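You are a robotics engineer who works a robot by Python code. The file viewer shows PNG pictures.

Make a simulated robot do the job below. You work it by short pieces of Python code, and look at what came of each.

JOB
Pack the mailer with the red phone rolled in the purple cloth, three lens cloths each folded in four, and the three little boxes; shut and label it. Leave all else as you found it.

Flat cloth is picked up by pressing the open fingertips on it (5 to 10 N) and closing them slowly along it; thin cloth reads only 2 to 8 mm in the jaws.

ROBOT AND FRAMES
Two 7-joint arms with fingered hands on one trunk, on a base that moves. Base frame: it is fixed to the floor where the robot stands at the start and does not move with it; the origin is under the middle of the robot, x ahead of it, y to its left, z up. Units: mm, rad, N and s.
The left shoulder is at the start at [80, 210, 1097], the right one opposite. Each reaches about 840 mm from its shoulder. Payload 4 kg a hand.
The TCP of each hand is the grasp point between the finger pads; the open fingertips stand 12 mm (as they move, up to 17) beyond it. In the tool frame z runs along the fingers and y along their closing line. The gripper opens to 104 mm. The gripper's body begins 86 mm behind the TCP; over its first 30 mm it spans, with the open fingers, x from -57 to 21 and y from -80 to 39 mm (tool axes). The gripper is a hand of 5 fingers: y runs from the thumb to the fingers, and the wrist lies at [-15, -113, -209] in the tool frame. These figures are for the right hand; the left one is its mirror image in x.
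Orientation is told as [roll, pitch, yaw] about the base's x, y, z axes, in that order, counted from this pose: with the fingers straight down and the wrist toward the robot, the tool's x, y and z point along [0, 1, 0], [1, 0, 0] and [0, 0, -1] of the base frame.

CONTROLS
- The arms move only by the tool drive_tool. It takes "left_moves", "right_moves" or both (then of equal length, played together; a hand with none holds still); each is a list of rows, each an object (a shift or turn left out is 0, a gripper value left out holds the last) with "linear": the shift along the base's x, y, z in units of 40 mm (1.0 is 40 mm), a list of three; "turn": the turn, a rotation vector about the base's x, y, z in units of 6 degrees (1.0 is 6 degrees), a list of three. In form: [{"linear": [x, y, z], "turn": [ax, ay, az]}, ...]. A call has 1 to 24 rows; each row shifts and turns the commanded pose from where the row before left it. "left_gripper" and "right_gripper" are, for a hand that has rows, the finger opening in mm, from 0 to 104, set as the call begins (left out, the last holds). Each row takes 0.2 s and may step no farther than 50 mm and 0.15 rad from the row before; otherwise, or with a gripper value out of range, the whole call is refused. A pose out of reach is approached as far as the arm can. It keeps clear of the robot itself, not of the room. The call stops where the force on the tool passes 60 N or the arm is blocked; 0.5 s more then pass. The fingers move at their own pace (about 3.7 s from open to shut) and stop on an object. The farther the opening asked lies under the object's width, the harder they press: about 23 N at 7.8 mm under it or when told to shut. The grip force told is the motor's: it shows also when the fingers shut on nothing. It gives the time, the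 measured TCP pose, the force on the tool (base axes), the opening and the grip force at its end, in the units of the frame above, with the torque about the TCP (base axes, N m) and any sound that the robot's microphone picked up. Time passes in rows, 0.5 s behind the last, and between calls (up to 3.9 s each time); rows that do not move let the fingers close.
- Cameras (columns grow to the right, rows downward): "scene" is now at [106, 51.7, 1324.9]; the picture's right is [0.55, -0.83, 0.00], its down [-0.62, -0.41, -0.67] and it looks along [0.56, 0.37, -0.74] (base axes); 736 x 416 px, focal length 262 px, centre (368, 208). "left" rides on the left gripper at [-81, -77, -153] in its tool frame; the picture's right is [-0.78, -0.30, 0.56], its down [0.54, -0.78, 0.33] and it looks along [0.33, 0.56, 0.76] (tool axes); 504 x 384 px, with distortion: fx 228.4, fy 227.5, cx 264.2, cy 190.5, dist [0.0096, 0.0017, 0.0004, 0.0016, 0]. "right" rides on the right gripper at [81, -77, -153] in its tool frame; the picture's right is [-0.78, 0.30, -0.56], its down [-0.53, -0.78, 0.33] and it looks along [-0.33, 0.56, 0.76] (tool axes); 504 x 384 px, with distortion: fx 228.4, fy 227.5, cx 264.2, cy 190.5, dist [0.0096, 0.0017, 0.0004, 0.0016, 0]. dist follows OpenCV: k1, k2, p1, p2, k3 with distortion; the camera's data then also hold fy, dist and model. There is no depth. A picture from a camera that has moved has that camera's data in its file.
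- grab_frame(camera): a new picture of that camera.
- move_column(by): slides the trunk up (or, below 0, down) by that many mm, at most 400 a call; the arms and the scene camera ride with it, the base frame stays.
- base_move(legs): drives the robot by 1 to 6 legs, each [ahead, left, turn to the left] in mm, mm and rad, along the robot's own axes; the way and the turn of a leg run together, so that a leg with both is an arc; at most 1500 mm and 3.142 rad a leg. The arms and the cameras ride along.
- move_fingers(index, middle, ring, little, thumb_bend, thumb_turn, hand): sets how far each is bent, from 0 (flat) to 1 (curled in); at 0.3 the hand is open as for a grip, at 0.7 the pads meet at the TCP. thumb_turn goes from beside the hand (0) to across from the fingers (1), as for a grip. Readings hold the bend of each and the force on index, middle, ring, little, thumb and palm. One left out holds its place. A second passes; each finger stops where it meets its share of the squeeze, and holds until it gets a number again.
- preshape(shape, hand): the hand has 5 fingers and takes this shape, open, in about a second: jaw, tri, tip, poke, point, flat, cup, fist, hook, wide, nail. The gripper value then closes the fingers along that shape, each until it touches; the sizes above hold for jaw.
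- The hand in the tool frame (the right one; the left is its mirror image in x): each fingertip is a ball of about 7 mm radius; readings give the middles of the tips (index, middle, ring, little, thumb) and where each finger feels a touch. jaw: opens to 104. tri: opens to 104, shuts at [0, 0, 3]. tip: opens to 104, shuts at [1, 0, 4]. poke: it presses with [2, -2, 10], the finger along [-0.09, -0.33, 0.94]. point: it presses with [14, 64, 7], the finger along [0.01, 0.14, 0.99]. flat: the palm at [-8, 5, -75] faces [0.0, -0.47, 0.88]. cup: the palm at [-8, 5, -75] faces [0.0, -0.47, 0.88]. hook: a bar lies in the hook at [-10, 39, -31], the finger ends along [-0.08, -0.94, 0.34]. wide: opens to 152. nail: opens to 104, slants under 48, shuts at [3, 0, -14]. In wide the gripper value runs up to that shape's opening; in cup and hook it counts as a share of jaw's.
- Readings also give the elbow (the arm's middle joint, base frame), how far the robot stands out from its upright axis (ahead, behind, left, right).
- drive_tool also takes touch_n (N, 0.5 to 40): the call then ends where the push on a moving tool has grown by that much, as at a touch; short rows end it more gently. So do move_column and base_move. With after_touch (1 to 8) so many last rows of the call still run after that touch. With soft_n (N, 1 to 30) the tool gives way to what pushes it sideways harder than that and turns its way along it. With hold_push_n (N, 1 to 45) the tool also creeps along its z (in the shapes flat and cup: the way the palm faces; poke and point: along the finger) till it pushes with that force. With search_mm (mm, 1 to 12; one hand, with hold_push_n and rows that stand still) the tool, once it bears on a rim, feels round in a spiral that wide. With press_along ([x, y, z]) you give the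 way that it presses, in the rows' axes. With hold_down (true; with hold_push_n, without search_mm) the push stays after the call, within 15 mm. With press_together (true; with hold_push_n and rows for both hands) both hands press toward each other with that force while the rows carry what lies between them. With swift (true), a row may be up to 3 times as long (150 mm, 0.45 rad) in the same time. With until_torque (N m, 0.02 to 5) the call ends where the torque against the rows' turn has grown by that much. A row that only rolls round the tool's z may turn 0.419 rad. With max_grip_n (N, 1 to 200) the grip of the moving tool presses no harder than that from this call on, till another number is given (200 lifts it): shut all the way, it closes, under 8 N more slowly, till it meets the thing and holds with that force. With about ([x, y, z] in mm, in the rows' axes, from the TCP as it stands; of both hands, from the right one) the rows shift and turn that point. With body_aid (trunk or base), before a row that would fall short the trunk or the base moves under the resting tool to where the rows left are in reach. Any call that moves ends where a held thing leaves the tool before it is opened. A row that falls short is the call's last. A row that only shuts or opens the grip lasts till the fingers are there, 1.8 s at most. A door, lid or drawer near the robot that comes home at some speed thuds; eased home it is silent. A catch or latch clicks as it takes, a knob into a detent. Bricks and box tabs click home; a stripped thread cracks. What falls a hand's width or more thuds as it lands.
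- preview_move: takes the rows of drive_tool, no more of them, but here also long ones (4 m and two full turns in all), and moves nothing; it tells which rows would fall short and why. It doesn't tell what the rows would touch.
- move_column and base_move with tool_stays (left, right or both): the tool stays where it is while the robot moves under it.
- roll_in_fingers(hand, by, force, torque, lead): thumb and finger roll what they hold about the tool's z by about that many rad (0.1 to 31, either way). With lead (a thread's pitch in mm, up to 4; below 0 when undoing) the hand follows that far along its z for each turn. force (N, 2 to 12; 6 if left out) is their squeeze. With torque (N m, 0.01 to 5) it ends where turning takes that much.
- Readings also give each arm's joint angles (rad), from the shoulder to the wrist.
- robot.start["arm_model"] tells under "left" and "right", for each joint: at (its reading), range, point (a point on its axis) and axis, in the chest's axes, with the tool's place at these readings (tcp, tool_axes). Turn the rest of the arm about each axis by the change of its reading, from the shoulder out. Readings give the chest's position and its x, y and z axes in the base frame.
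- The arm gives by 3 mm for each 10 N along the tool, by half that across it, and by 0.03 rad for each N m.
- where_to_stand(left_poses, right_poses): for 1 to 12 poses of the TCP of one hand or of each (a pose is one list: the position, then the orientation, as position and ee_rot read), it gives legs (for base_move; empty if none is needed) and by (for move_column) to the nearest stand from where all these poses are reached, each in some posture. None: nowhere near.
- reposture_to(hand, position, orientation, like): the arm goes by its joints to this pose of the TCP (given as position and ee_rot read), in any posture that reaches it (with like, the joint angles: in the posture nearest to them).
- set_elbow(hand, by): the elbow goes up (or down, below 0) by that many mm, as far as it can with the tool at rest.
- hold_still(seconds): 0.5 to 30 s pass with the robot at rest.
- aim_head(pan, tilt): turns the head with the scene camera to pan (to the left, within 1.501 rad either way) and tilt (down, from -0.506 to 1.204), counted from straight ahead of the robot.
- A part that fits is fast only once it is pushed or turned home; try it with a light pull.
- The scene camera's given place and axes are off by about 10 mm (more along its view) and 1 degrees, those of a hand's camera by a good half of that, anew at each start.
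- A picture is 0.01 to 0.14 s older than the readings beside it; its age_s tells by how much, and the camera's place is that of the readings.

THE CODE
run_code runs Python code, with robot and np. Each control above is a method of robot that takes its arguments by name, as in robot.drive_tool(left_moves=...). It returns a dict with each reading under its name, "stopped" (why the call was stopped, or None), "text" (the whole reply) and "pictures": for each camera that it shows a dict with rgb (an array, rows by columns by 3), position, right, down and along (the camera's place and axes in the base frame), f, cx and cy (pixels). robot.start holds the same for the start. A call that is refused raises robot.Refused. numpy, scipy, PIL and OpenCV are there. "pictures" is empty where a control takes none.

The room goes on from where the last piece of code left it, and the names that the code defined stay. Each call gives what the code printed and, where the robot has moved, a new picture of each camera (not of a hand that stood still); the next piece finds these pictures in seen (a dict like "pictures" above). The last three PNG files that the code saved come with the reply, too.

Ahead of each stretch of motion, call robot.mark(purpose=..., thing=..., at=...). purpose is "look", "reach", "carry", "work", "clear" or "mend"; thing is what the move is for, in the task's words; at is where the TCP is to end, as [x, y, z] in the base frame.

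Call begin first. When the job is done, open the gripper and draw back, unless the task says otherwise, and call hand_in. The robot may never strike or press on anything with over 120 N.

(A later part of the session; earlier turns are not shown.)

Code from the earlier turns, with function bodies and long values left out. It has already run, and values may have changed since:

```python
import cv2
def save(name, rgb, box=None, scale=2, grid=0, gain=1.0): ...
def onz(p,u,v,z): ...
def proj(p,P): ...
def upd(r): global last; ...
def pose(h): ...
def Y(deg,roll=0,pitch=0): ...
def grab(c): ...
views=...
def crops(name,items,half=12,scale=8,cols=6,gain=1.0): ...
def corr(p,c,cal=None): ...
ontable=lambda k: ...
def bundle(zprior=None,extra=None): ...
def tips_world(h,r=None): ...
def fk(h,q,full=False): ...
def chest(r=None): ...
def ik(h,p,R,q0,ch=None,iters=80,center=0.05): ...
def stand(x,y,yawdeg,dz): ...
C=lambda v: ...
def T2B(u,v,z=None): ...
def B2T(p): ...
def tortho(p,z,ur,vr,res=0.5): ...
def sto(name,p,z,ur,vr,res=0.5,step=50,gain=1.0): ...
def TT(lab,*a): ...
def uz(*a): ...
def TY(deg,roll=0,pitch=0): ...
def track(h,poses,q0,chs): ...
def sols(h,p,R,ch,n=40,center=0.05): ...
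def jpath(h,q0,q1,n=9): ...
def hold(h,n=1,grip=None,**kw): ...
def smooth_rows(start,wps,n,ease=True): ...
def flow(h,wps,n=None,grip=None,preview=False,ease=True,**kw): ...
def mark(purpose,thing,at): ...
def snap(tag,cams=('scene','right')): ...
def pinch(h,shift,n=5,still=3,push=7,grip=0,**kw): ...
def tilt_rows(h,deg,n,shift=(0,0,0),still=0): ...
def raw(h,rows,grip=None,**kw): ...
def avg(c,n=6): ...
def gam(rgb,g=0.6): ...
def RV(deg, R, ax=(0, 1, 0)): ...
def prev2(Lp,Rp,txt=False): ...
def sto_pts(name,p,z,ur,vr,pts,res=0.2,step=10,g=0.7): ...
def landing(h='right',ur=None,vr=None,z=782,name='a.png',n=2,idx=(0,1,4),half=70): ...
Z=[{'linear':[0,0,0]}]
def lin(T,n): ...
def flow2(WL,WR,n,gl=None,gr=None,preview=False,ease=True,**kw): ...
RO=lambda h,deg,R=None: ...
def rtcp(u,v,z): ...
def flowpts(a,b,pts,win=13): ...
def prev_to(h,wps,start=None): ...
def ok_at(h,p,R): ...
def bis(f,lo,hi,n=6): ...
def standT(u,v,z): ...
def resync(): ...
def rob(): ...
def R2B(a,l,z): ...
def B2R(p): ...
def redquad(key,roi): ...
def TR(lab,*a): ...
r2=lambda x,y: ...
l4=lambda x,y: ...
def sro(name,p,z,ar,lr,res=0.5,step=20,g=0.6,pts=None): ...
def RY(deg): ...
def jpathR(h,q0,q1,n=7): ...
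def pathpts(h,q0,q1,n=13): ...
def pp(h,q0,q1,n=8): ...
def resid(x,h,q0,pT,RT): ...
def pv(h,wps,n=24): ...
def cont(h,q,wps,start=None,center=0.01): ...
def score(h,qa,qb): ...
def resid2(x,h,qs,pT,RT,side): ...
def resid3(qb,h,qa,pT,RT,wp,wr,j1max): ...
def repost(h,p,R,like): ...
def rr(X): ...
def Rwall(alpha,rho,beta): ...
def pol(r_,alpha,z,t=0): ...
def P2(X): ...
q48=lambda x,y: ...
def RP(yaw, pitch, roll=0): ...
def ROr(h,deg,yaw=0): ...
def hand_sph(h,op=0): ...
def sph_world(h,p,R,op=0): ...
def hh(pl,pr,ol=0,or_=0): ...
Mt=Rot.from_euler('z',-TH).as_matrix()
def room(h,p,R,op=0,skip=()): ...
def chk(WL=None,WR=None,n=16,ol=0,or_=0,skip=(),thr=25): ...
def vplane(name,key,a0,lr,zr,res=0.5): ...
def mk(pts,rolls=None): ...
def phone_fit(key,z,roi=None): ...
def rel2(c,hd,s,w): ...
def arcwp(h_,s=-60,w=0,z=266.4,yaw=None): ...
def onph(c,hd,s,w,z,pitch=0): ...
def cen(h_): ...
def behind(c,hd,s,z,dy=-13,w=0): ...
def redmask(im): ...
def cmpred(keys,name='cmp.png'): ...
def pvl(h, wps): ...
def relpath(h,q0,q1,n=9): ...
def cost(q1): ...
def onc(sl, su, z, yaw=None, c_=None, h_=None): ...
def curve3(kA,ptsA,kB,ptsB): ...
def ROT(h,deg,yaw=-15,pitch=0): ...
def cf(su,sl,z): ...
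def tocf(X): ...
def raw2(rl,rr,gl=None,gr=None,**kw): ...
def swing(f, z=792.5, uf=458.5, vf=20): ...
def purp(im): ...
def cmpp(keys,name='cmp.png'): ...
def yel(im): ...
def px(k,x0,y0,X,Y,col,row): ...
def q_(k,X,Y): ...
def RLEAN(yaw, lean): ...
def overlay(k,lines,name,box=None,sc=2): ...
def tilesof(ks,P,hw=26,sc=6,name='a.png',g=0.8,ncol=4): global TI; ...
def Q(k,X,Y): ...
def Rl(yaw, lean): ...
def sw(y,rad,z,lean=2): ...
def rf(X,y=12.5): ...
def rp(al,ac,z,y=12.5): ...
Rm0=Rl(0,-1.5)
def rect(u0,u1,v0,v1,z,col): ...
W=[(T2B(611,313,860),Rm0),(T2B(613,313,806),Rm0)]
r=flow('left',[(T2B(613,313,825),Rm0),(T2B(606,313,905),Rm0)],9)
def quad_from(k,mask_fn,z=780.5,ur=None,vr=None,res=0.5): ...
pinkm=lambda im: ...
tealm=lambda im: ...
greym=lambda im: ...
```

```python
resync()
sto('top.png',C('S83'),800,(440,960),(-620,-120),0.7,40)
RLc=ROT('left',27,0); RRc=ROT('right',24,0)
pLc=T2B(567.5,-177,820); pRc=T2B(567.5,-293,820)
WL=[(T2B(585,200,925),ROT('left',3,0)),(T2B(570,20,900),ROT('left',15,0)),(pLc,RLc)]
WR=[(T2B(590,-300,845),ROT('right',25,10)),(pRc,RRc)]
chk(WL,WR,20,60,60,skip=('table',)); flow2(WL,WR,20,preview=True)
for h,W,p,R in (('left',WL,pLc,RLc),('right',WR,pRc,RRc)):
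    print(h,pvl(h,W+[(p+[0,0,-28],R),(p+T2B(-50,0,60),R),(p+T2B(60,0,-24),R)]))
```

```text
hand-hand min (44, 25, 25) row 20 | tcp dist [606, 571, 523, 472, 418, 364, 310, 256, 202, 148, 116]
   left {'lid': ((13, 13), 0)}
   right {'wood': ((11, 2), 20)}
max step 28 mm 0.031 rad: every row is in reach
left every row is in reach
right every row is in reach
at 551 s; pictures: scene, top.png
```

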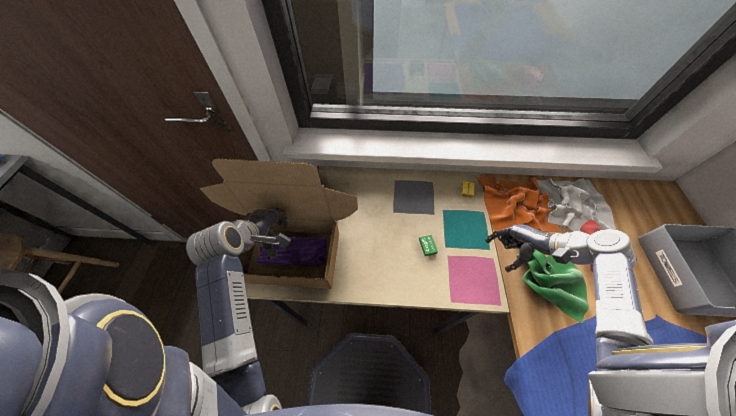

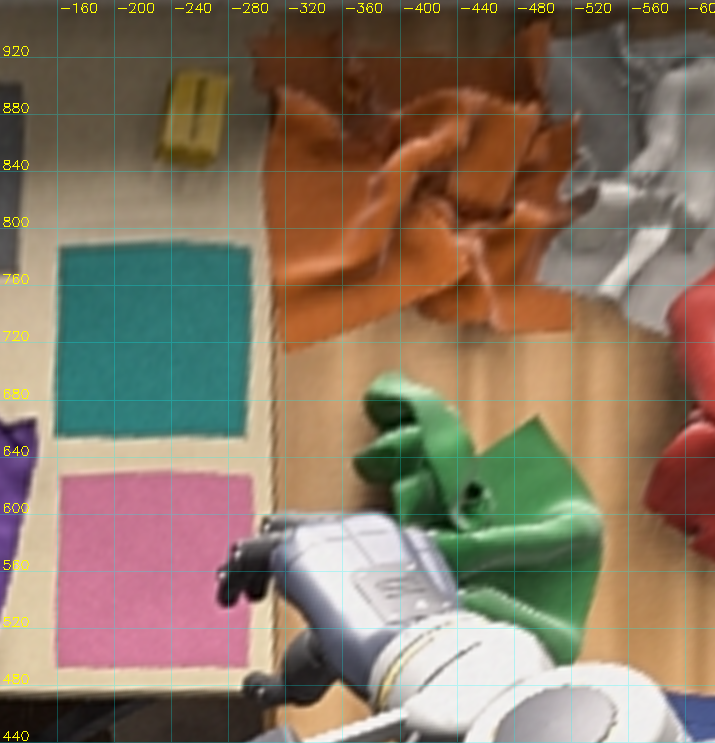

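```python
mark('reach','pink lens cloth',T2B(567.5,-177,792))
upd(robot.preshape(shape='tip',hand='left')); resync()
WL=[(T2B(585,200,925),ROT('left',3,0)),(T2B(570,20,900),ROT('left',15,0)),(T2B(567.5,-165,830),RLc),(T2B(567.5,-177,805),RLc)]
WR=[(T2B(590,-300,845),ROT('right',25,10)),(T2B(567.5,-297,825),RRc),(T2B(567.5,-293,805),RRc)]
if flow2(WL,WR,22,preview=True):
    r=flow2(WL,WR,22,gl=27,gr=27)
views['L119']=('left',avg('left',3)); views['R119']=('right',avg('right',3))
for h in ('left','right'): print([B2T(x) for x in tips_world(h)[[0,4]]])
print(quad_from('L119',pinkm,780.5,(485,650),(-318,-150)),quad_from('R119',pinkm,780.5,(485,650),(-318,-150)))
```

```text
max step 28 mm 0.029 rad: every row is in reach
t 557.2 stopped: None
left pos [583.5, -113.5, 804.3] rot [-0.473, -0.002, 0.11] F [-1.0, -0.3, 1.5] T [-0.03, 0.01, 0.0] open 27.4 grip 0.1 ff [0.0, 0.0, 0.0, 0.0, 0.1, 0.1] elb [219.0, 142.0, 1077.0]
right pos [596.5, -228.9, 804.9] rot [0.424, 0.002, 0.112] F [-0.5, -1.4, 1.3] T [-0.12, 0.09, 0.13] open 26.1 grip 0.0 ff [0.0, 0.0, 0.1, 0.1, 0.0, 0.0] elb [279.0, -134.0, 1036.0]
  > left joints allow a turn about the tool's z of: [0.524, -1.396]
  > right joints allow a turn about the tool's z of: [0.175, -1.222]
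   left T: [ 567.5 -176.8  804.3] q [1.323, -0.55, -1.794, 1.004, -0.892, -0.447, 1.127]
   right T: [ 567.8 -293.   804.9] q [-0.899, -0.086, 1.759, 1.337, 0.864, -1.281, -0.939]
[array([ 588. , -178.4,  800.6]), array([ 546. , -178.4,  801.1])]
[array([ 587.2, -290.9,  801.1]), array([ 546.7, -291.7,  802.6])]
(array([[ 495.8, -161.6],
       [ 639.2, -163.6],
       [ 637.2, -307.8],
       [ 493.8, -305.8]], dtype=float32), (144.2, 143.5), 0.92, array([ 566.5, -234.7], dtype=float32)) (array([[ 636.5, -164.5],
       [ 636.5, -307.5],
       [ 496. , -307.5],
       [ 496. , -164.5]], dtype=float32), (140.5, 143.0), 0.92, array([ 566.2, -236. ], dtype=float32))
at 557 s; pictures: scene, right, left
```

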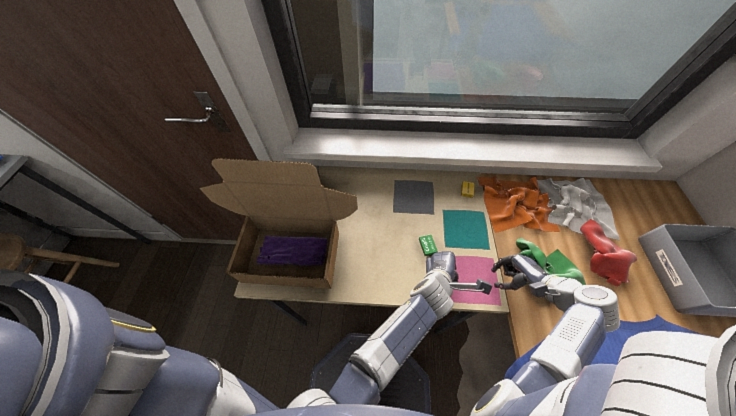

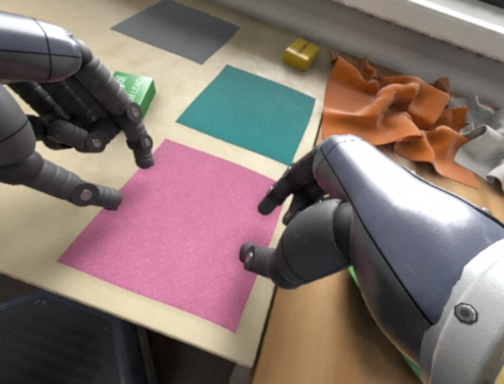

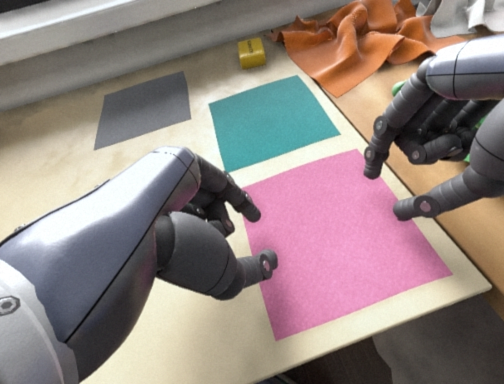

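```python
RLc=ROT('left',27,0,-1.5); RRc=ROT('right',24,0,-1.5)
r=flow2([(T2B(567,-176.5,797),RLc)],[(T2B(567,-294,797),RRc)],3)
mark('work','pink lens cloth',T2B(567,-177,792))
r=raw2(lin((0,0,-5),2)+Z*3,lin((0,0,-5),2)+Z*3,hold_push_n=7,press_along=[0,0,-1])
print(r['left_fingertips'],r['right_fingertips'])
r=raw2(Z*8,Z*8,gl=0,gr=0,hold_push_n=7,press_along=[0,0,-1],max_grip_n=6)
print(r['left_fingertips'],r['right_fingertips'])
views['L120']=('left',avg('left',3)); views['R120']=('right',avg('right',3))
```

```text
t 559.1 stopped: None
left pos [583.2, -113.4, 796.4] rot [-0.471, 0.019, 0.099] F [-0.3, 0.7, 3.3] T [-0.09, 0.13, -0.25] open 27.4 grip 0.0 ff [0.1, 0.0, 0.0, 0.0, 0.0, 0.1] elb [224.0, 141.0, 1077.0]
right pos [596.1, -228.8, 796.4] rot [0.421, 0.026, 0.122] F [-0.6, -2.6, 1.3] T [0.04, 0.28, 0.13] open 26.1 grip 0.1 ff [0.0, 0.1, 0.0, 0.1, 0.0, 0.1] elb [273.0, -148.0, 1037.0]
  > left joints allow a turn about the tool's z of: [0.524, -1.222]
  > right joints allow a turn about the tool's z of: [0.349, -1.222]
   left T: [ 567.2 -176.7  796.4] q [1.354, -0.55, -1.805, 0.974, -0.855, -0.438, 1.087]
   right T: [ 567.4 -292.8  796.4] q [-0.962, -0.129, 1.752, 1.306, 0.888, -1.239, -0.909]
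t 560.3 stopped: None
left pos [583.0, -113.3, 792.4] rot [-0.475, 0.014, 0.101] F [1.0, 0.6, 7.0] T [0.0, 0.0, -0.15] open 27.8 grip 0.0 ff [4.8, 0.1, 0.0, 0.0, 0.0, 0.0] elb [225.0, 140.0, 1077.0]
right pos [596.2, -229.1, 792.5] rot [0.419, 0.019, 0.12] F [-0.7, -3.2, 8.0] T [0.13, 0.05, 0.19] open 27.6 grip 0.0 ff [5.3, 0.0, 0.1, 0.1, 0.4, 0.0] elb [272.0, -151.0, 1037.0]
  > left joints allow a turn about the tool's z of: [0.524, -1.222]
  > right joints allow a turn about the tool's z of: [0.349, -1.047]
   left T: [ 567.  -176.6  792.4] touch [[5.0, 21.4, 11.5], None, None, None, None]
   right T: [ 567.5 -293.1  792.5] touch [[-5.1, 20.5, 11.4], None, None, None, [-6.3, -23.2, 11.4]]
[[0.4, 19.6, 4.0], [9.2, -3.6, -46.7], [24.9, -6.9, -56.1], [37.6, -8.3, -62.6], [0.0, -21.5, 3.5]] [[0.3, 19.4, 4.3], [-8.6, -4.5, -47.8], [-25.0, -6.6, -55.8], [-37.4, -7.7, -61.9], [0.2, -21.1, 2.7]]
t 566.9 stopped: None
left pos [582.1, -114.1, 793.0] rot [-0.473, 0.017, 0.1] F [0.2, 0.2, 6.5] T [-0.02, 0.27, -0.21] open 0.0 grip 6.1 ff [0.0, 0.0, 0.0, 0.0, 0.0, 0.0] elb [225.0, 139.0, 1078.0]
right pos [595.0, -229.6, 792.4] rot [0.419, 0.026, 0.12] F [-2.2, -3.3, 6.7] T [0.09, 0.09, 0.2] open 0.0 grip 5.8 ff [0.0, 0.1, 0.1, 0.1, 0.1, 0.0] elb [272.0, -151.0, 1037.0]
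  > left joints allow a turn about the tool's z of: [0.524, -1.222]
  > right joints allow a turn about the tool's z of: [0.349, -1.047]
   left T: [ 566.1 -177.3  793. ] touch None
   right T: [ 566.2 -293.5  792.4] touch None
[[-2.2, 3.5, 4.5], [9.4, -1.8, -58.6], [25.2, -5.0, -65.7], [36.8, -5.1, -70.9], [-0.8, -6.0, 3.3]] [[3.1, 3.8, 3.3], [-8.9, -2.2, -59.0], [-25.1, -5.0, -66.4], [-36.5, -5.1, -70.0], [0.7, -5.5, 2.4]]
at 567 s; pictures: scene, right, left
```

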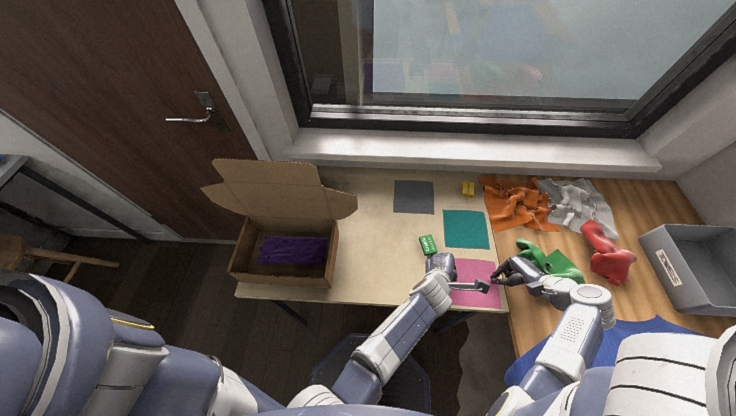

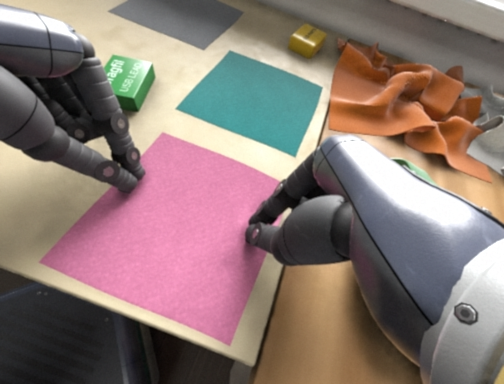

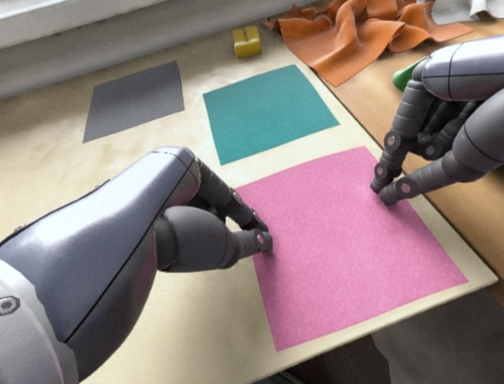

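```python
save('a.png',gam(views['L120'][1]['rgb'],0.9),(220,130,480,370),4,20)
save('b.png',gam(views['R120'][1]['rgb'],0.9),(30,120,300,350),4,20)
print(quad_from('L120',pinkm,780.5,(470,650),(-318,-150)),quad_from('R120',pinkm,780.5,(470,650),(-318,-150)))
```

```text
(array([[ 488.1, -161. ],
       [ 631.7, -166.5],
       [ 625.8, -320. ],
       [ 482.2, -314.5]], dtype=float32), (153.6, 143.7), 0.86, array([ 556.9, -240.5], dtype=float32)) (array([[ 487.7, -158.7],
       [ 628.6, -160.4],
       [ 626.6, -318.3],
       [ 485.7, -316.6]], dtype=float32), (157.9, 140.9), 0.82, array([ 557.2, -238.5], dtype=float32))
at 567 s; pictures: a.png, b.png
```

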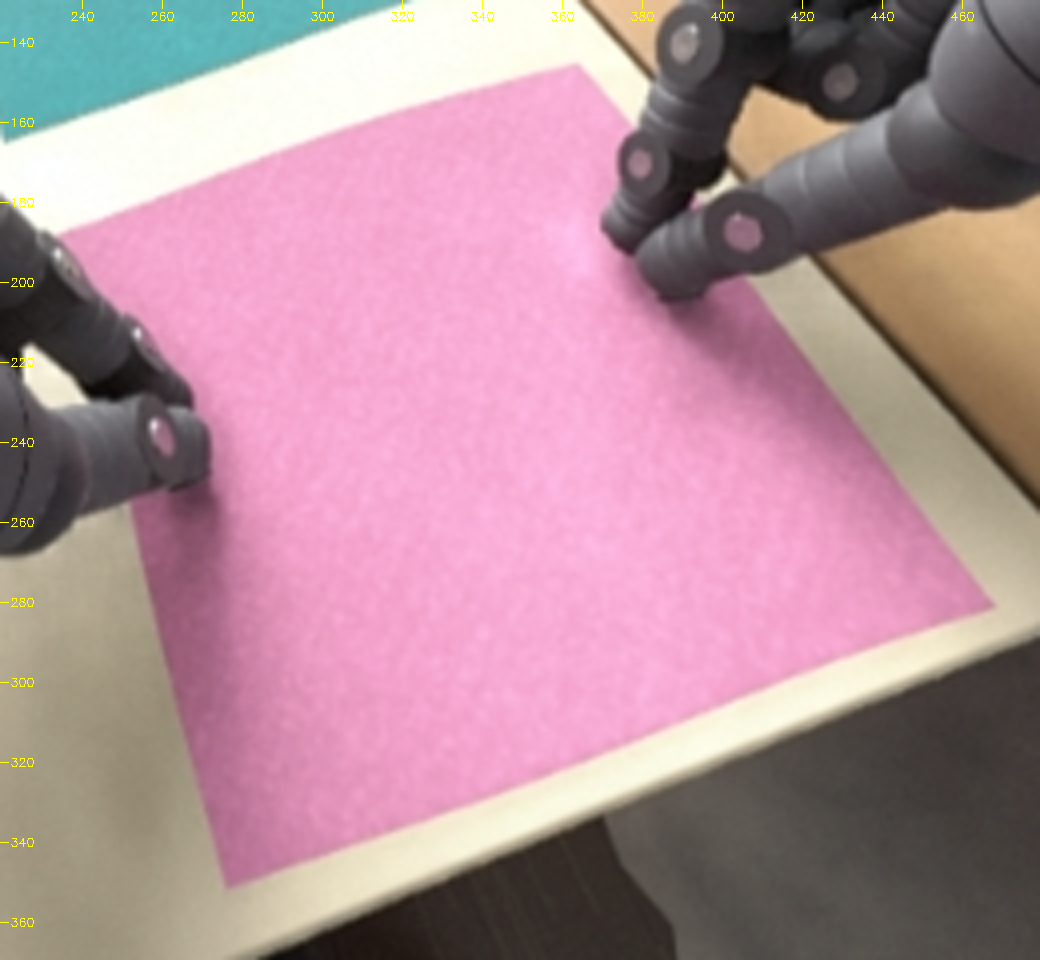

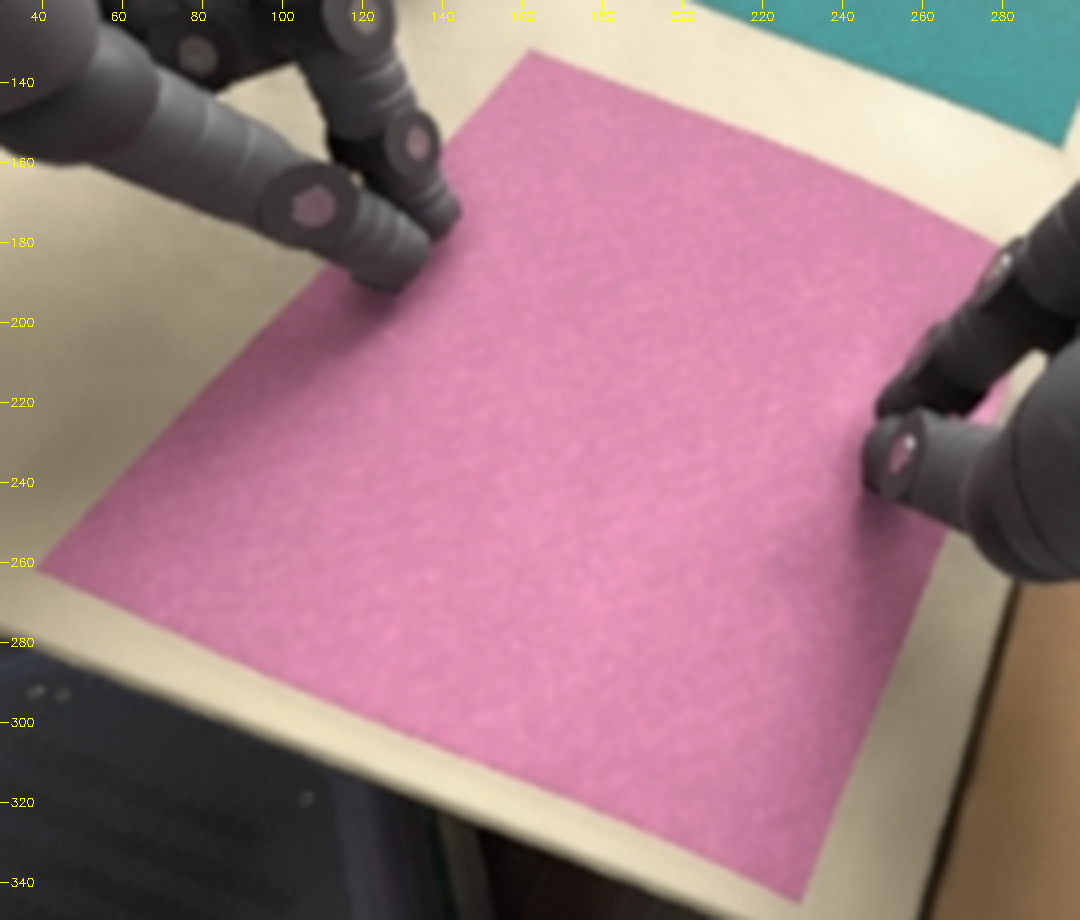

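```python
resync()
RLc=ROT('left',27,0,0); RRc=ROT('right',24,0,0)
mark('mend','pink lens cloth',T2B(557,-177,803))
r=flow2([(T2B(563,-177,804),RLc)],[(T2B(563,-293.5,804),RRc)],4)
views['L121']=('left',avg('left',3)); views['R121']=('right',avg('right',3))
print(r['left_fingertips'],r['right_fingertips'])
```

```text
t 568.6 stopped: None
left pos [579.5, -113.4, 802.7] rot [-0.468, 0.005, 0.108] F [1.1, -0.3, 0.6] T [-0.02, 0.19, -0.07] open 0.0 grip 3.2 ff [0.0, 0.0, 0.0, 0.0, 0.0, 0.0] elb [217.0, 142.0, 1078.0]
right pos [592.9, -229.3, 801.3] rot [0.422, 0.007, 0.112] F [-0.7, -0.4, 2.0] T [-0.24, 0.15, 0.0] open 0.0 grip 2.9 ff [0.0, 0.1, 0.1, 0.0, 0.1, 0.0] elb [280.0, -131.0, 1036.0]
  > left joints allow a turn about the tool's z of: [0.524, -1.396]
  > right joints allow a turn about the tool's z of: [0.175, -1.222]
   left T: [ 563.6 -176.3  802.7] q [1.307, -0.553, -1.778, 1.005, -0.899, -0.452, 1.127]
   right T: [ 564.2 -293.   801.3] q [-0.86, -0.075, 1.74, 1.332, 0.85, -1.286, -0.956]
[[-0.9, 6.5, 5.5], [8.6, -3.2, -51.0], [24.5, -6.8, -57.7], [37.7, -6.8, -65.4], [-0.4, -5.8, 2.7]] [[1.7, 4.1, 3.8], [-9.3, -3.9, -53.2], [-24.9, -5.9, -61.3], [-36.2, -6.4, -67.2], [-0.2, -6.7, 4.2]]
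at 569 s; pictures: scene, right, left
```

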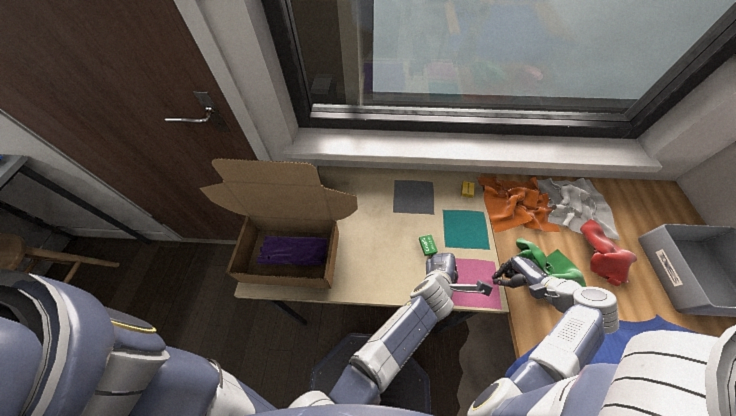

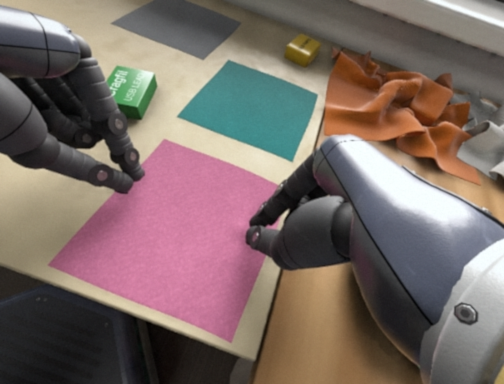

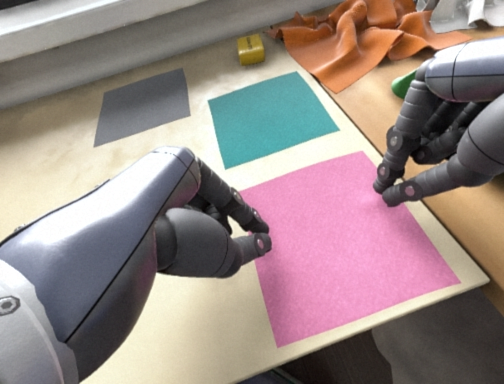

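```python
RLc=ROT('left',27,0,0.2); RRc=ROT('right',24,0,0)
resync()
r=flow2([(T2B(557,-177,798),RLc)],[(T2B(557,-293.5,798),RRc)],6,gl=42,gr=42)
mark('work','pink lens cloth',T2B(557,-177,792))
r=raw2(lin((0,0,-5),2)+Z*4,lin((0,0,-5),2)+Z*4,hold_push_n=9,press_along=[0,0,-1])
print(r['left_fingertips'],r['right_fingertips'])
```

```text
t 570.6 stopped: None
left pos [573.4, -114.6, 797.9] rot [-0.476, -0.004, 0.11] F [0.4, 0.1, 0.3] T [-0.08, 0.11, -0.13] open 42.1 grip 0.0 ff [0.0, 0.0, 0.0, 0.1, 0.1, 0.1] elb [213.0, 144.0, 1077.0]
right pos [586.2, -230.2, 798.4] rot [0.415, -0.004, 0.11] F [0.5, 0.8, 1.2] T [-0.29, 0.34, 0.09] open 41.5 grip 0.0 ff [0.1, 0.0, 0.0, 0.0, 0.0, 0.0] elb [296.0, -109.0, 1035.0]
  > left joints allow a turn about the tool's z of: [0.524, -1.396]
  > right joints allow a turn about the tool's z of: [0.0, -1.222]
   left T: [ 557.4 -176.8  797.9] q [1.283, -0.548, -1.758, 0.995, -0.948, -0.426, 1.185]
   right T: [ 557.4 -293.1  798.4] q [-0.757, 0.007, 1.763, 1.335, 0.77, -1.344, -1.047]
t 572.3 stopped: None
left pos [573.0, -115.5, 792.7] rot [-0.482, -0.002, 0.108] F [-2.0, 0.0, 8.3] T [0.07, -0.12, 0.19] open 40.9 grip 0.1 ff [2.3, 0.0, 0.0, 0.0, 6.6, 0.0] elb [216.0, 141.0, 1078.0]
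right pos [584.5, -230.8, 792.2] rot [0.415, 0.0, 0.11] F [-1.5, -1.1, 7.9] T [-0.21, 0.37, 0.06] open 43.9 grip 0.1 ff [0.0, 0.0, 0.0, 0.0, 7.3, 0.0] elb [288.0, -118.0, 1035.0]
  > left joints allow a turn about the tool's z of: [0.524, -1.396]
  > right joints allow a turn about the tool's z of: [0.175, -1.222]
   left T: [ 556.9 -177.7  792.7] touch [[5.8, 30.1, 11.4], None, None, None, [4.6, -30.3, 12.0]]
   right T: [ 555.6 -293.5  792.2] touch [None, None, None, None, [-4.6, -31.5, 11.7]]
[[1.4, 27.5, 3.3], [9.8, -3.1, -47.4], [25.2, -6.3, -55.1], [36.2, -7.8, -60.6], [-1.4, -29.0, 2.9]] [[-0.4, 28.2, 2.9], [-9.7, -3.6, -46.9], [-25.1, -6.7, -55.9], [-36.1, -8.1, -62.3], [1.4, -29.4, 3.3]]
at 572 s; pictures: scene, right, left
```

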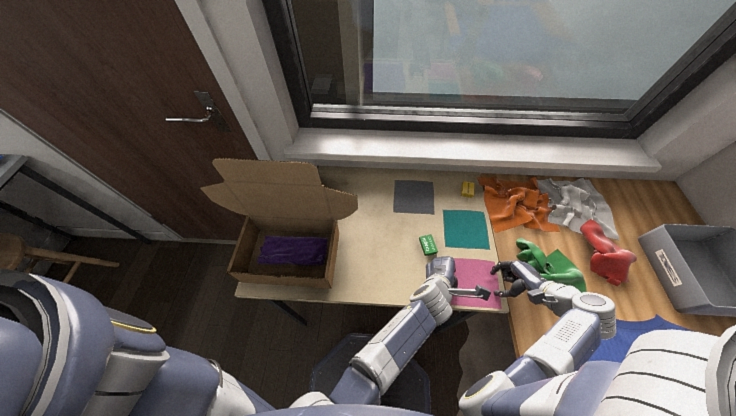

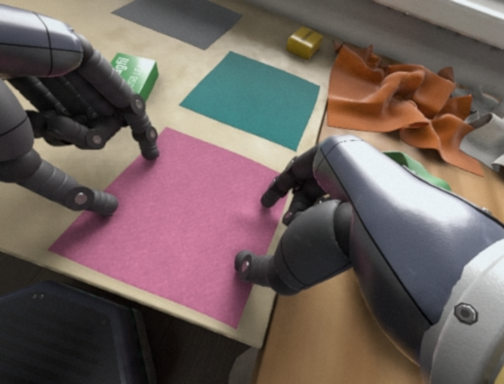

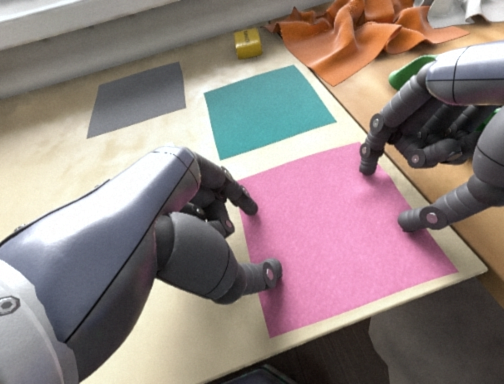

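```python
def turnT(axis,deg): return [{'linear':[0,0,0],'turn':[float(x) for x in T2B(*axis)*deg/6]}]
r=raw2(turnT((0,1,0),0.3)+Z*2,turnT((0,1,0),0.7)+Z*2,hold_push_n=9,press_along=[0,0,-1])
```

```text
t 573.4 stopped: None
left pos [573.2, -115.9, 792.5] rot [-0.478, 0.003, 0.108] F [-1.9, -0.8, 9.6] T [-0.07, -0.07, 0.09] open 41.5 grip 0.1 ff [1.8, 0.1, 0.1, 0.1, 8.3, 0.0] elb [217.0, 140.0, 1078.0]
right pos [585.6, -230.2, 791.6] rot [0.417, 0.002, 0.108] F [-0.4, -0.7, 7.4] T [-0.25, -0.03, 0.01] open 35.9 grip 1.2 ff [4.5, 0.0, 0.0, 0.1, 1.5, 0.1] elb [287.0, -120.0, 1035.0]
  > left joints allow a turn about the tool's z of: [0.524, -1.396]
  > right joints allow a turn about the tool's z of: [0.175, -1.222]
   left T: [ 557.  -178.1  792.5] touch [[5.4, 29.9, 10.4], None, None, None, [5.4, -31.6, 10.7]]
   right T: [ 556.8 -293.1  791.6] touch [[-3.8, 23.3, 10.4], None, None, None, [-4.5, -22.0, 11.5]]
at 573 s; pictures: scene, right
```

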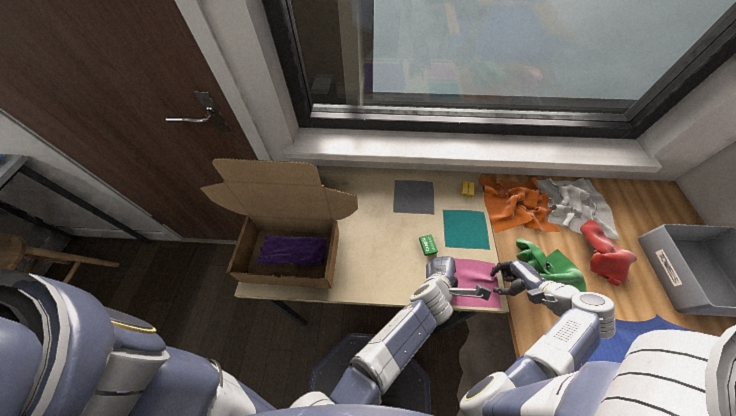

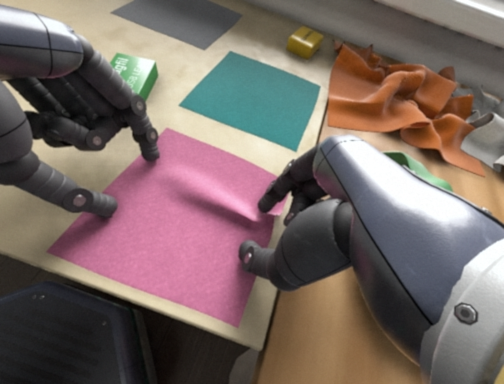

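```python
r=raw2(Z*8,Z*8,gl=0,gr=0,hold_push_n=8,press_along=[0,0,-1],max_grip_n=6)
print(r['left_fingertips'],r['right_fingertips'])
views['L122']=('left',avg('left',3)); views['R122']=('right',avg('right',3))
save('a.png',gam(views['L122'][1]['rgb'],1.1),(220,130,480,370),3,20)
save('b.png',gam(views['R122'][1]['rgb'],1.0),(30,120,300,350),3,20)
```

```text
t 577.5 stopped: None
left pos [572.3, -115.4, 792.7] rot [-0.475, 0.0, 0.108] F [-0.9, 1.4, 7.8] T [-0.07, 0.2, -0.06] open 0.0 grip 6.3 ff [0.0, 0.0, 0.0, 0.0, 7.2, 0.0] elb [216.0, 140.0, 1079.0]
right pos [584.6, -230.7, 790.3] rot [0.417, 0.005, 0.108] F [-2.9, -1.0, 7.2] T [-0.13, 0.18, 0.07] open 11.4 grip 6.3 ff [0.4, 0.0, 0.1, 0.0, 5.9, 0.0] elb [284.0, -123.0, 1035.0]
  > left joints allow a turn about the tool's z of: [0.524, -1.396]
  > right joints allow a turn about the tool's z of: [0.175, -1.222]
   left T: [ 556.2 -177.5  792.7] touch [None, None, None, None, [4.0, -11.2, 12.2]]
   right T: [ 555.8 -293.5  790.3] touch [[-3.2, 6.9, 8.7], None, None, None, [-3.3, -9.4, 10.4]]
[[-1.8, 5.0, 3.8], [9.5, -2.0, -58.9], [24.8, -3.8, -66.3], [36.7, -6.8, -71.1], [-2.4, -8.3, 3.7]] [[1.7, 6.8, 2.0], [-8.6, -3.0, -57.7], [-25.6, -5.1, -65.4], [-37.0, -5.4, -69.2], [1.9, -7.8, 0.4]]
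at 578 s; pictures: scene, right, left, a.png, b.png
```

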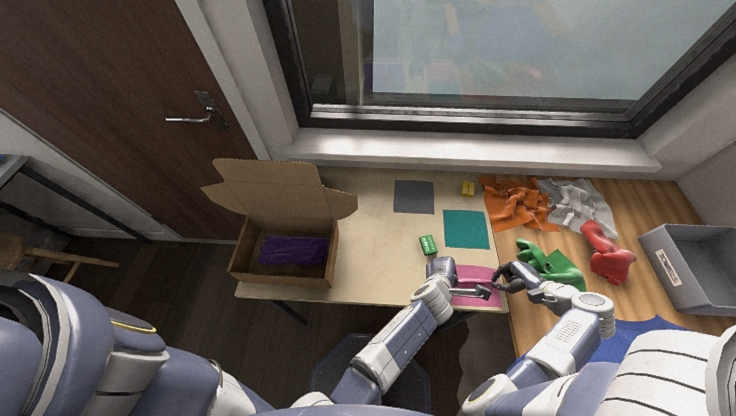

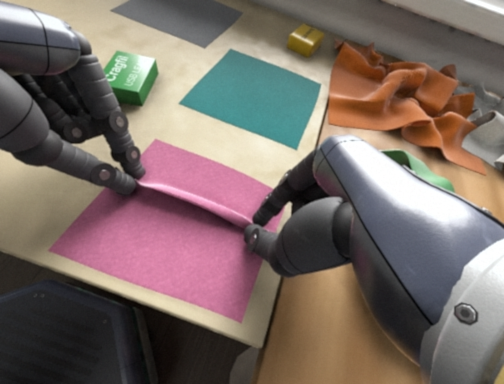

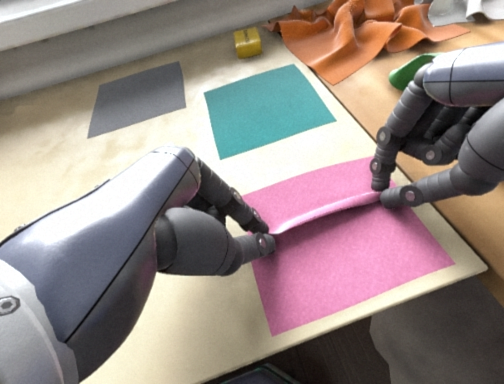

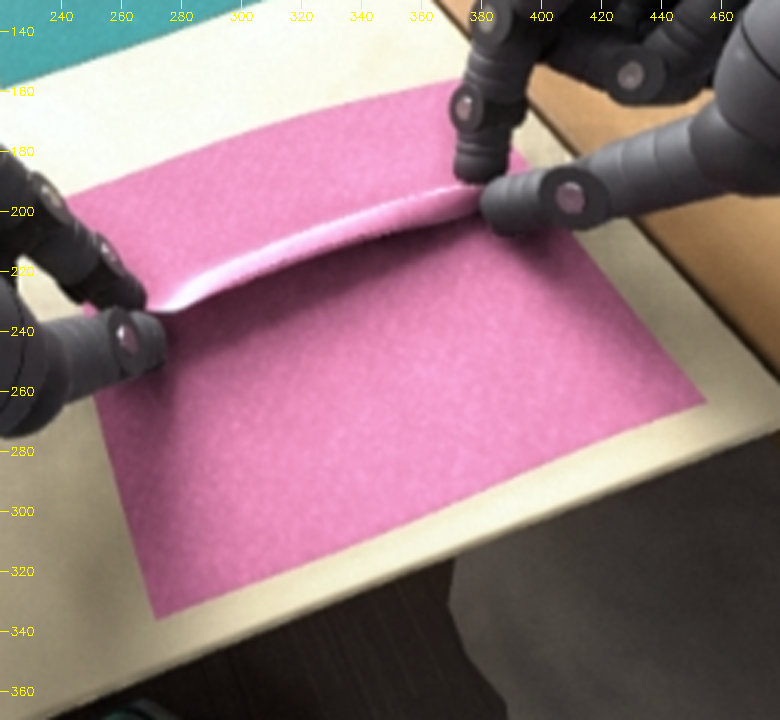

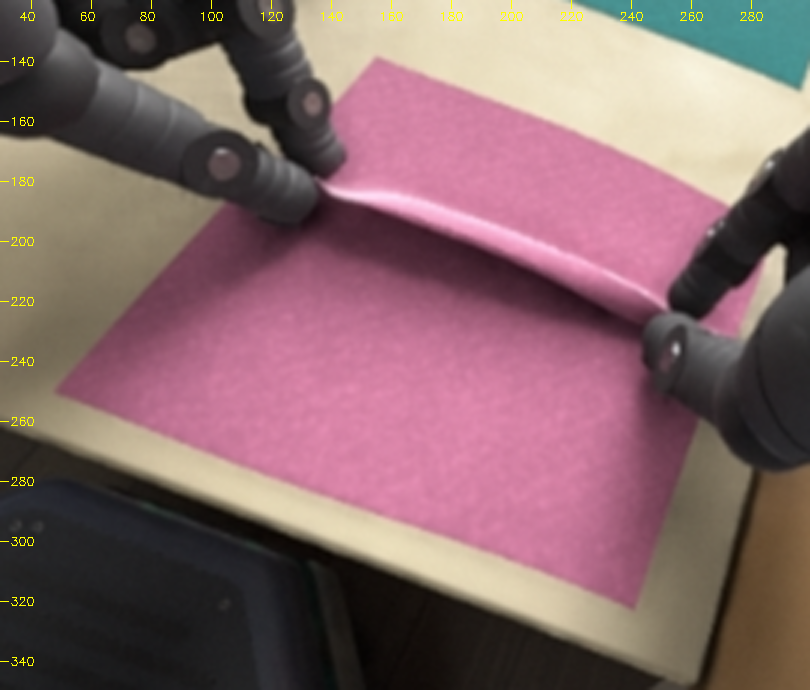

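```python
print('near L',B2T(onz(C('R122'),48,250,780.5)),B2T(onz(C('L122'),271.5,336,780.5)),'near R',B2T(onz(C('R122'),241,322,780.5)),B2T(onz(C('L122'),455,263.5,780.5)))
print('far L',B2T(onz(C('R122'),155,138.5,780.5)),'far R-ish',B2T(onz(C('L122'),372,156,780.5)))
resync()
RLc=ROT('left',27,0,0); RRc=ROT('right',24,0,0)
mark('work','pink lens cloth',T2B(545,-178,872))
r=flow2([(T2B(556,-178,815),RLc),(T2B(548,-178,872),RLc)],[(T2B(556,-293,815),RRc),(T2B(548,-293,872),RRc)],12)
views['L123']=('left',avg('left',3)); views['R123']=('right',avg('right',3))
save('a.png',gam(views['L123'][1]['rgb'],1.0),(220,130,504,384),3,20)
save('b.png',gam(views['R123'][1]['rgb'],1.0),(30,130,314,384),3,20)
```

```text
near L [ 488.5 -165.   780.5] [ 487.7 -162.4  780.5] near R [ 490.  -303.5  780.5] [ 489.  -303.   780.5]
far L [ 606.3 -170.1  780.5] far R-ish [ 599.5 -306.9  780.5]
t 578.8 stopped: stopped in row 5 (right hand): the held thing left the tool; the commanded pose is now the measured one
left pos [572.9, -114.7, 821.3] rot [-0.471, 0.002, 0.11] F [0.0, 1.1, 0.2] T [-0.19, -0.07, -0.26] open 0.0 grip 2.6 ff [0.0, 0.0, 0.0, 0.1, 0.0, 0.0] elb [206.0, 143.0, 1079.0]
right pos [585.8, -230.8, 820.4] rot [0.417, 0.005, 0.108] F [-0.4, -1.1, 1.5] T [-0.17, 0.18, 0.07] open 0.0 grip 0.1 ff [0.0, 0.0, 0.0, 0.1, 0.0, 0.0] elb [305.0, -99.0, 1036.0]
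  > left joints allow a turn about the tool's z of: [0.524, -1.571]
  > right joints allow a turn about the tool's z of: [0.0, -1.396]
  > stopped in row 5 (right hand): the held thing left the tool; the commanded pose is now the measured one
   left T: [ 556.9 -176.9  821.3] q [1.234, -0.559, -1.745, 1.091, -0.866, -0.503, 1.094]
   right T: [ 556.9 -293.7  820.4] q [-0.717, 0.051, 1.77, 1.419, 0.707, -1.428, -1.019]
at 579 s; pictures: scene, right, left, a.png, b.png
```

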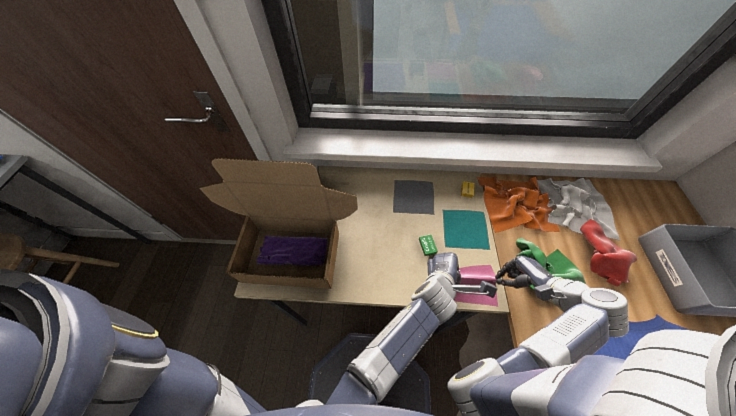

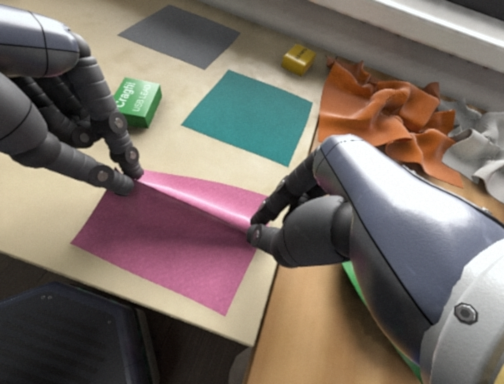

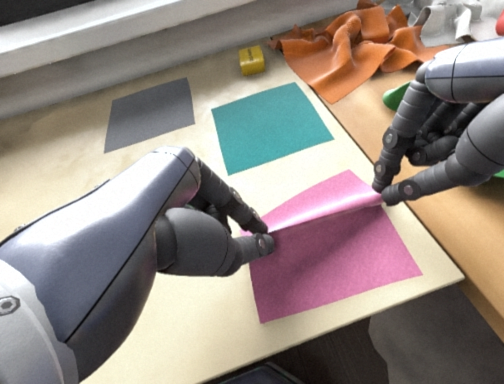

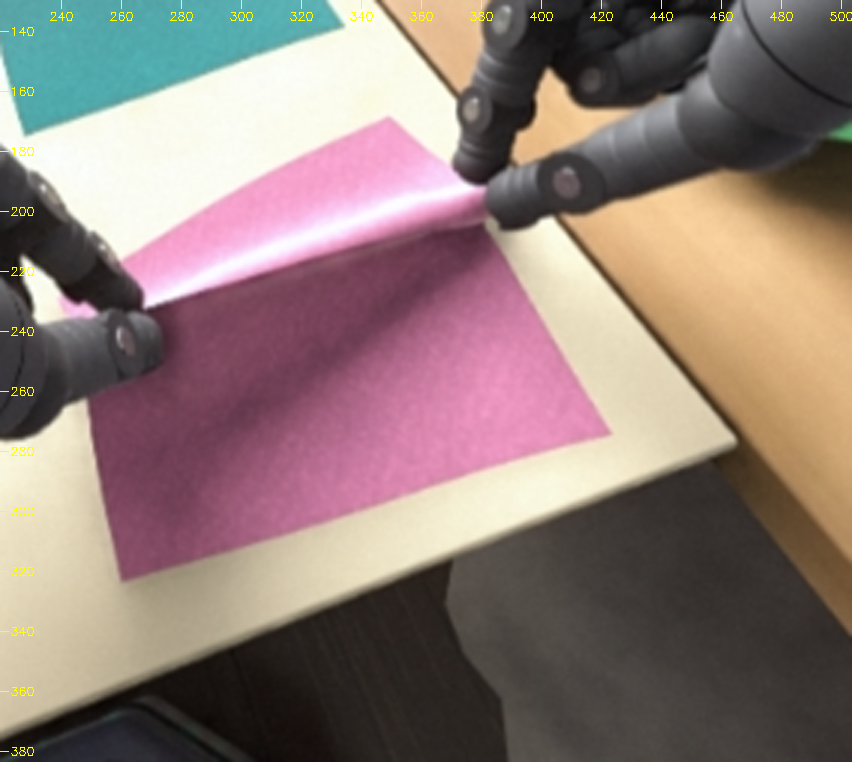

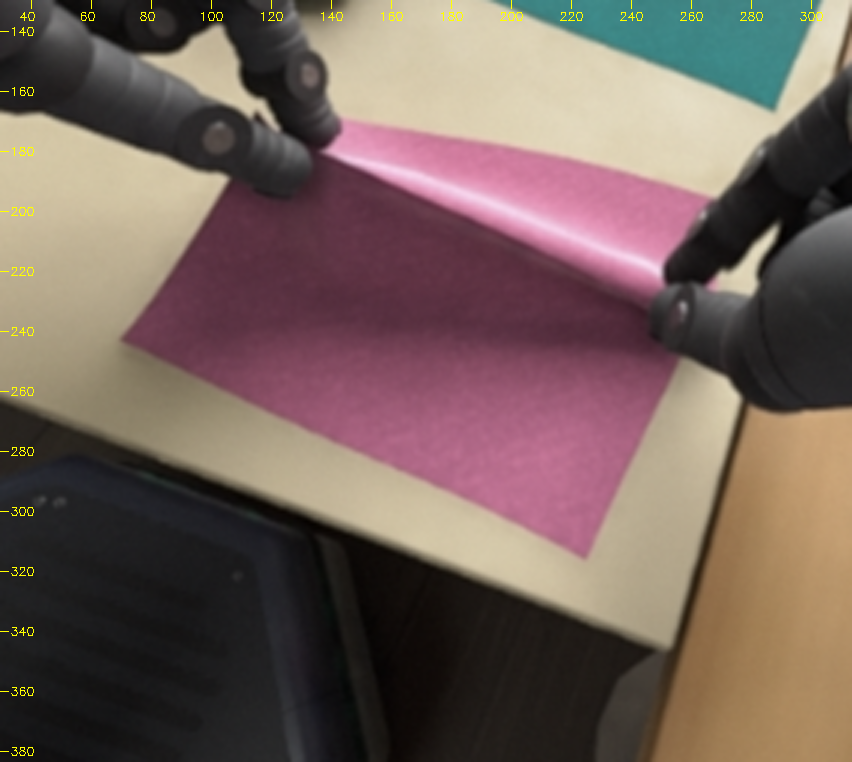

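```python
mark('mend','pink lens cloth',T2B(550,-178,806))
r=flow2([(T2B(557,-178,803),RLc)],[(T2B(557,-293,812),RRc)],4)
r=flow2([(T2B(553,-178,806),RLc)],[(T2B(553,-291,808),RRc)],7,gl=58,gr=58)
views['L124']=('left',avg('left',3)); views['R124']=('right',avg('right',3))
sto('top.png',C('L124'),780.5,(460,660),(-340,-130),0.3,20)
sto('top2.png',C('R124'),780.5,(460,660),(-340,-130),0.3,20)
```

```text
t 580.7 stopped: None
left pos [573.0, -115.9, 803.2] rot [-0.471, 0.002, 0.11] F [1.6, -1.0, 0.2] T [0.04, 0.05, -0.03] open 0.0 grip 3.2 ff [0.0, 0.1, 0.0, 0.0, 0.0, 0.0] elb [211.0, 140.0, 1080.0]
right pos [585.9, -230.3, 812.0] rot [0.417, -0.002, 0.108] F [1.2, -2.1, 1.6] T [0.03, 0.43, 0.31] open 0.0 grip 2.8 ff [0.1, 0.1, 0.0, 0.0, 0.0, 0.1] elb [305.0, -100.1, 1035.0]
  > left joints allow a turn about the tool's z of: [0.524, -1.396]
  > right joints allow a turn about the tool's z of: [0.0, -1.396]
   left T: [ 556.8 -178.1  803.2] q [1.274, -0.565, -1.737, 1.012, -0.934, -0.44, 1.145]
   right T: [ 557.1 -293.2  812. ] q [-0.709, 0.047, 1.761, 1.388, 0.719, -1.403, -1.042]
t 583.3 stopped: None
left pos [568.9, -116.0, 806.0] rot [-0.471, 0.002, 0.11] F [1.8, -0.5, 0.9] T [0.05, 0.17, -0.1] open 58.2 grip 0.2 ff [0.0, 0.0, 0.0, 0.0, 0.0, 0.0] elb [207.0, 142.0, 1079.0]
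right pos [581.8, -228.2, 808.0] rot [0.419, -0.002, 0.108] F [-0.6, -3.3, 0.7] T [0.09, 0.12, 0.23] open 58.0 grip 0.0 ff [0.0, 0.0, 0.0, 0.0, 0.1, 0.0] elb [316.0, -88.0, 1037.0]
  > left joints allow a turn about the tool's z of: [0.524, -1.396]
  > right joints allow a turn about the tool's z of: [0.0, -1.396]
   left T: [ 552.7 -177.7  806. ] q [1.246, -0.562, -1.728, 1.033, -0.93, -0.452, 1.15]
   right T: [ 553.2 -290.7  808. ] q [-0.71, 0.098, 1.833, 1.386, 0.668, -1.429, -1.096]
at 583 s; pictures: scene, right, left, top.png, top2.png
```

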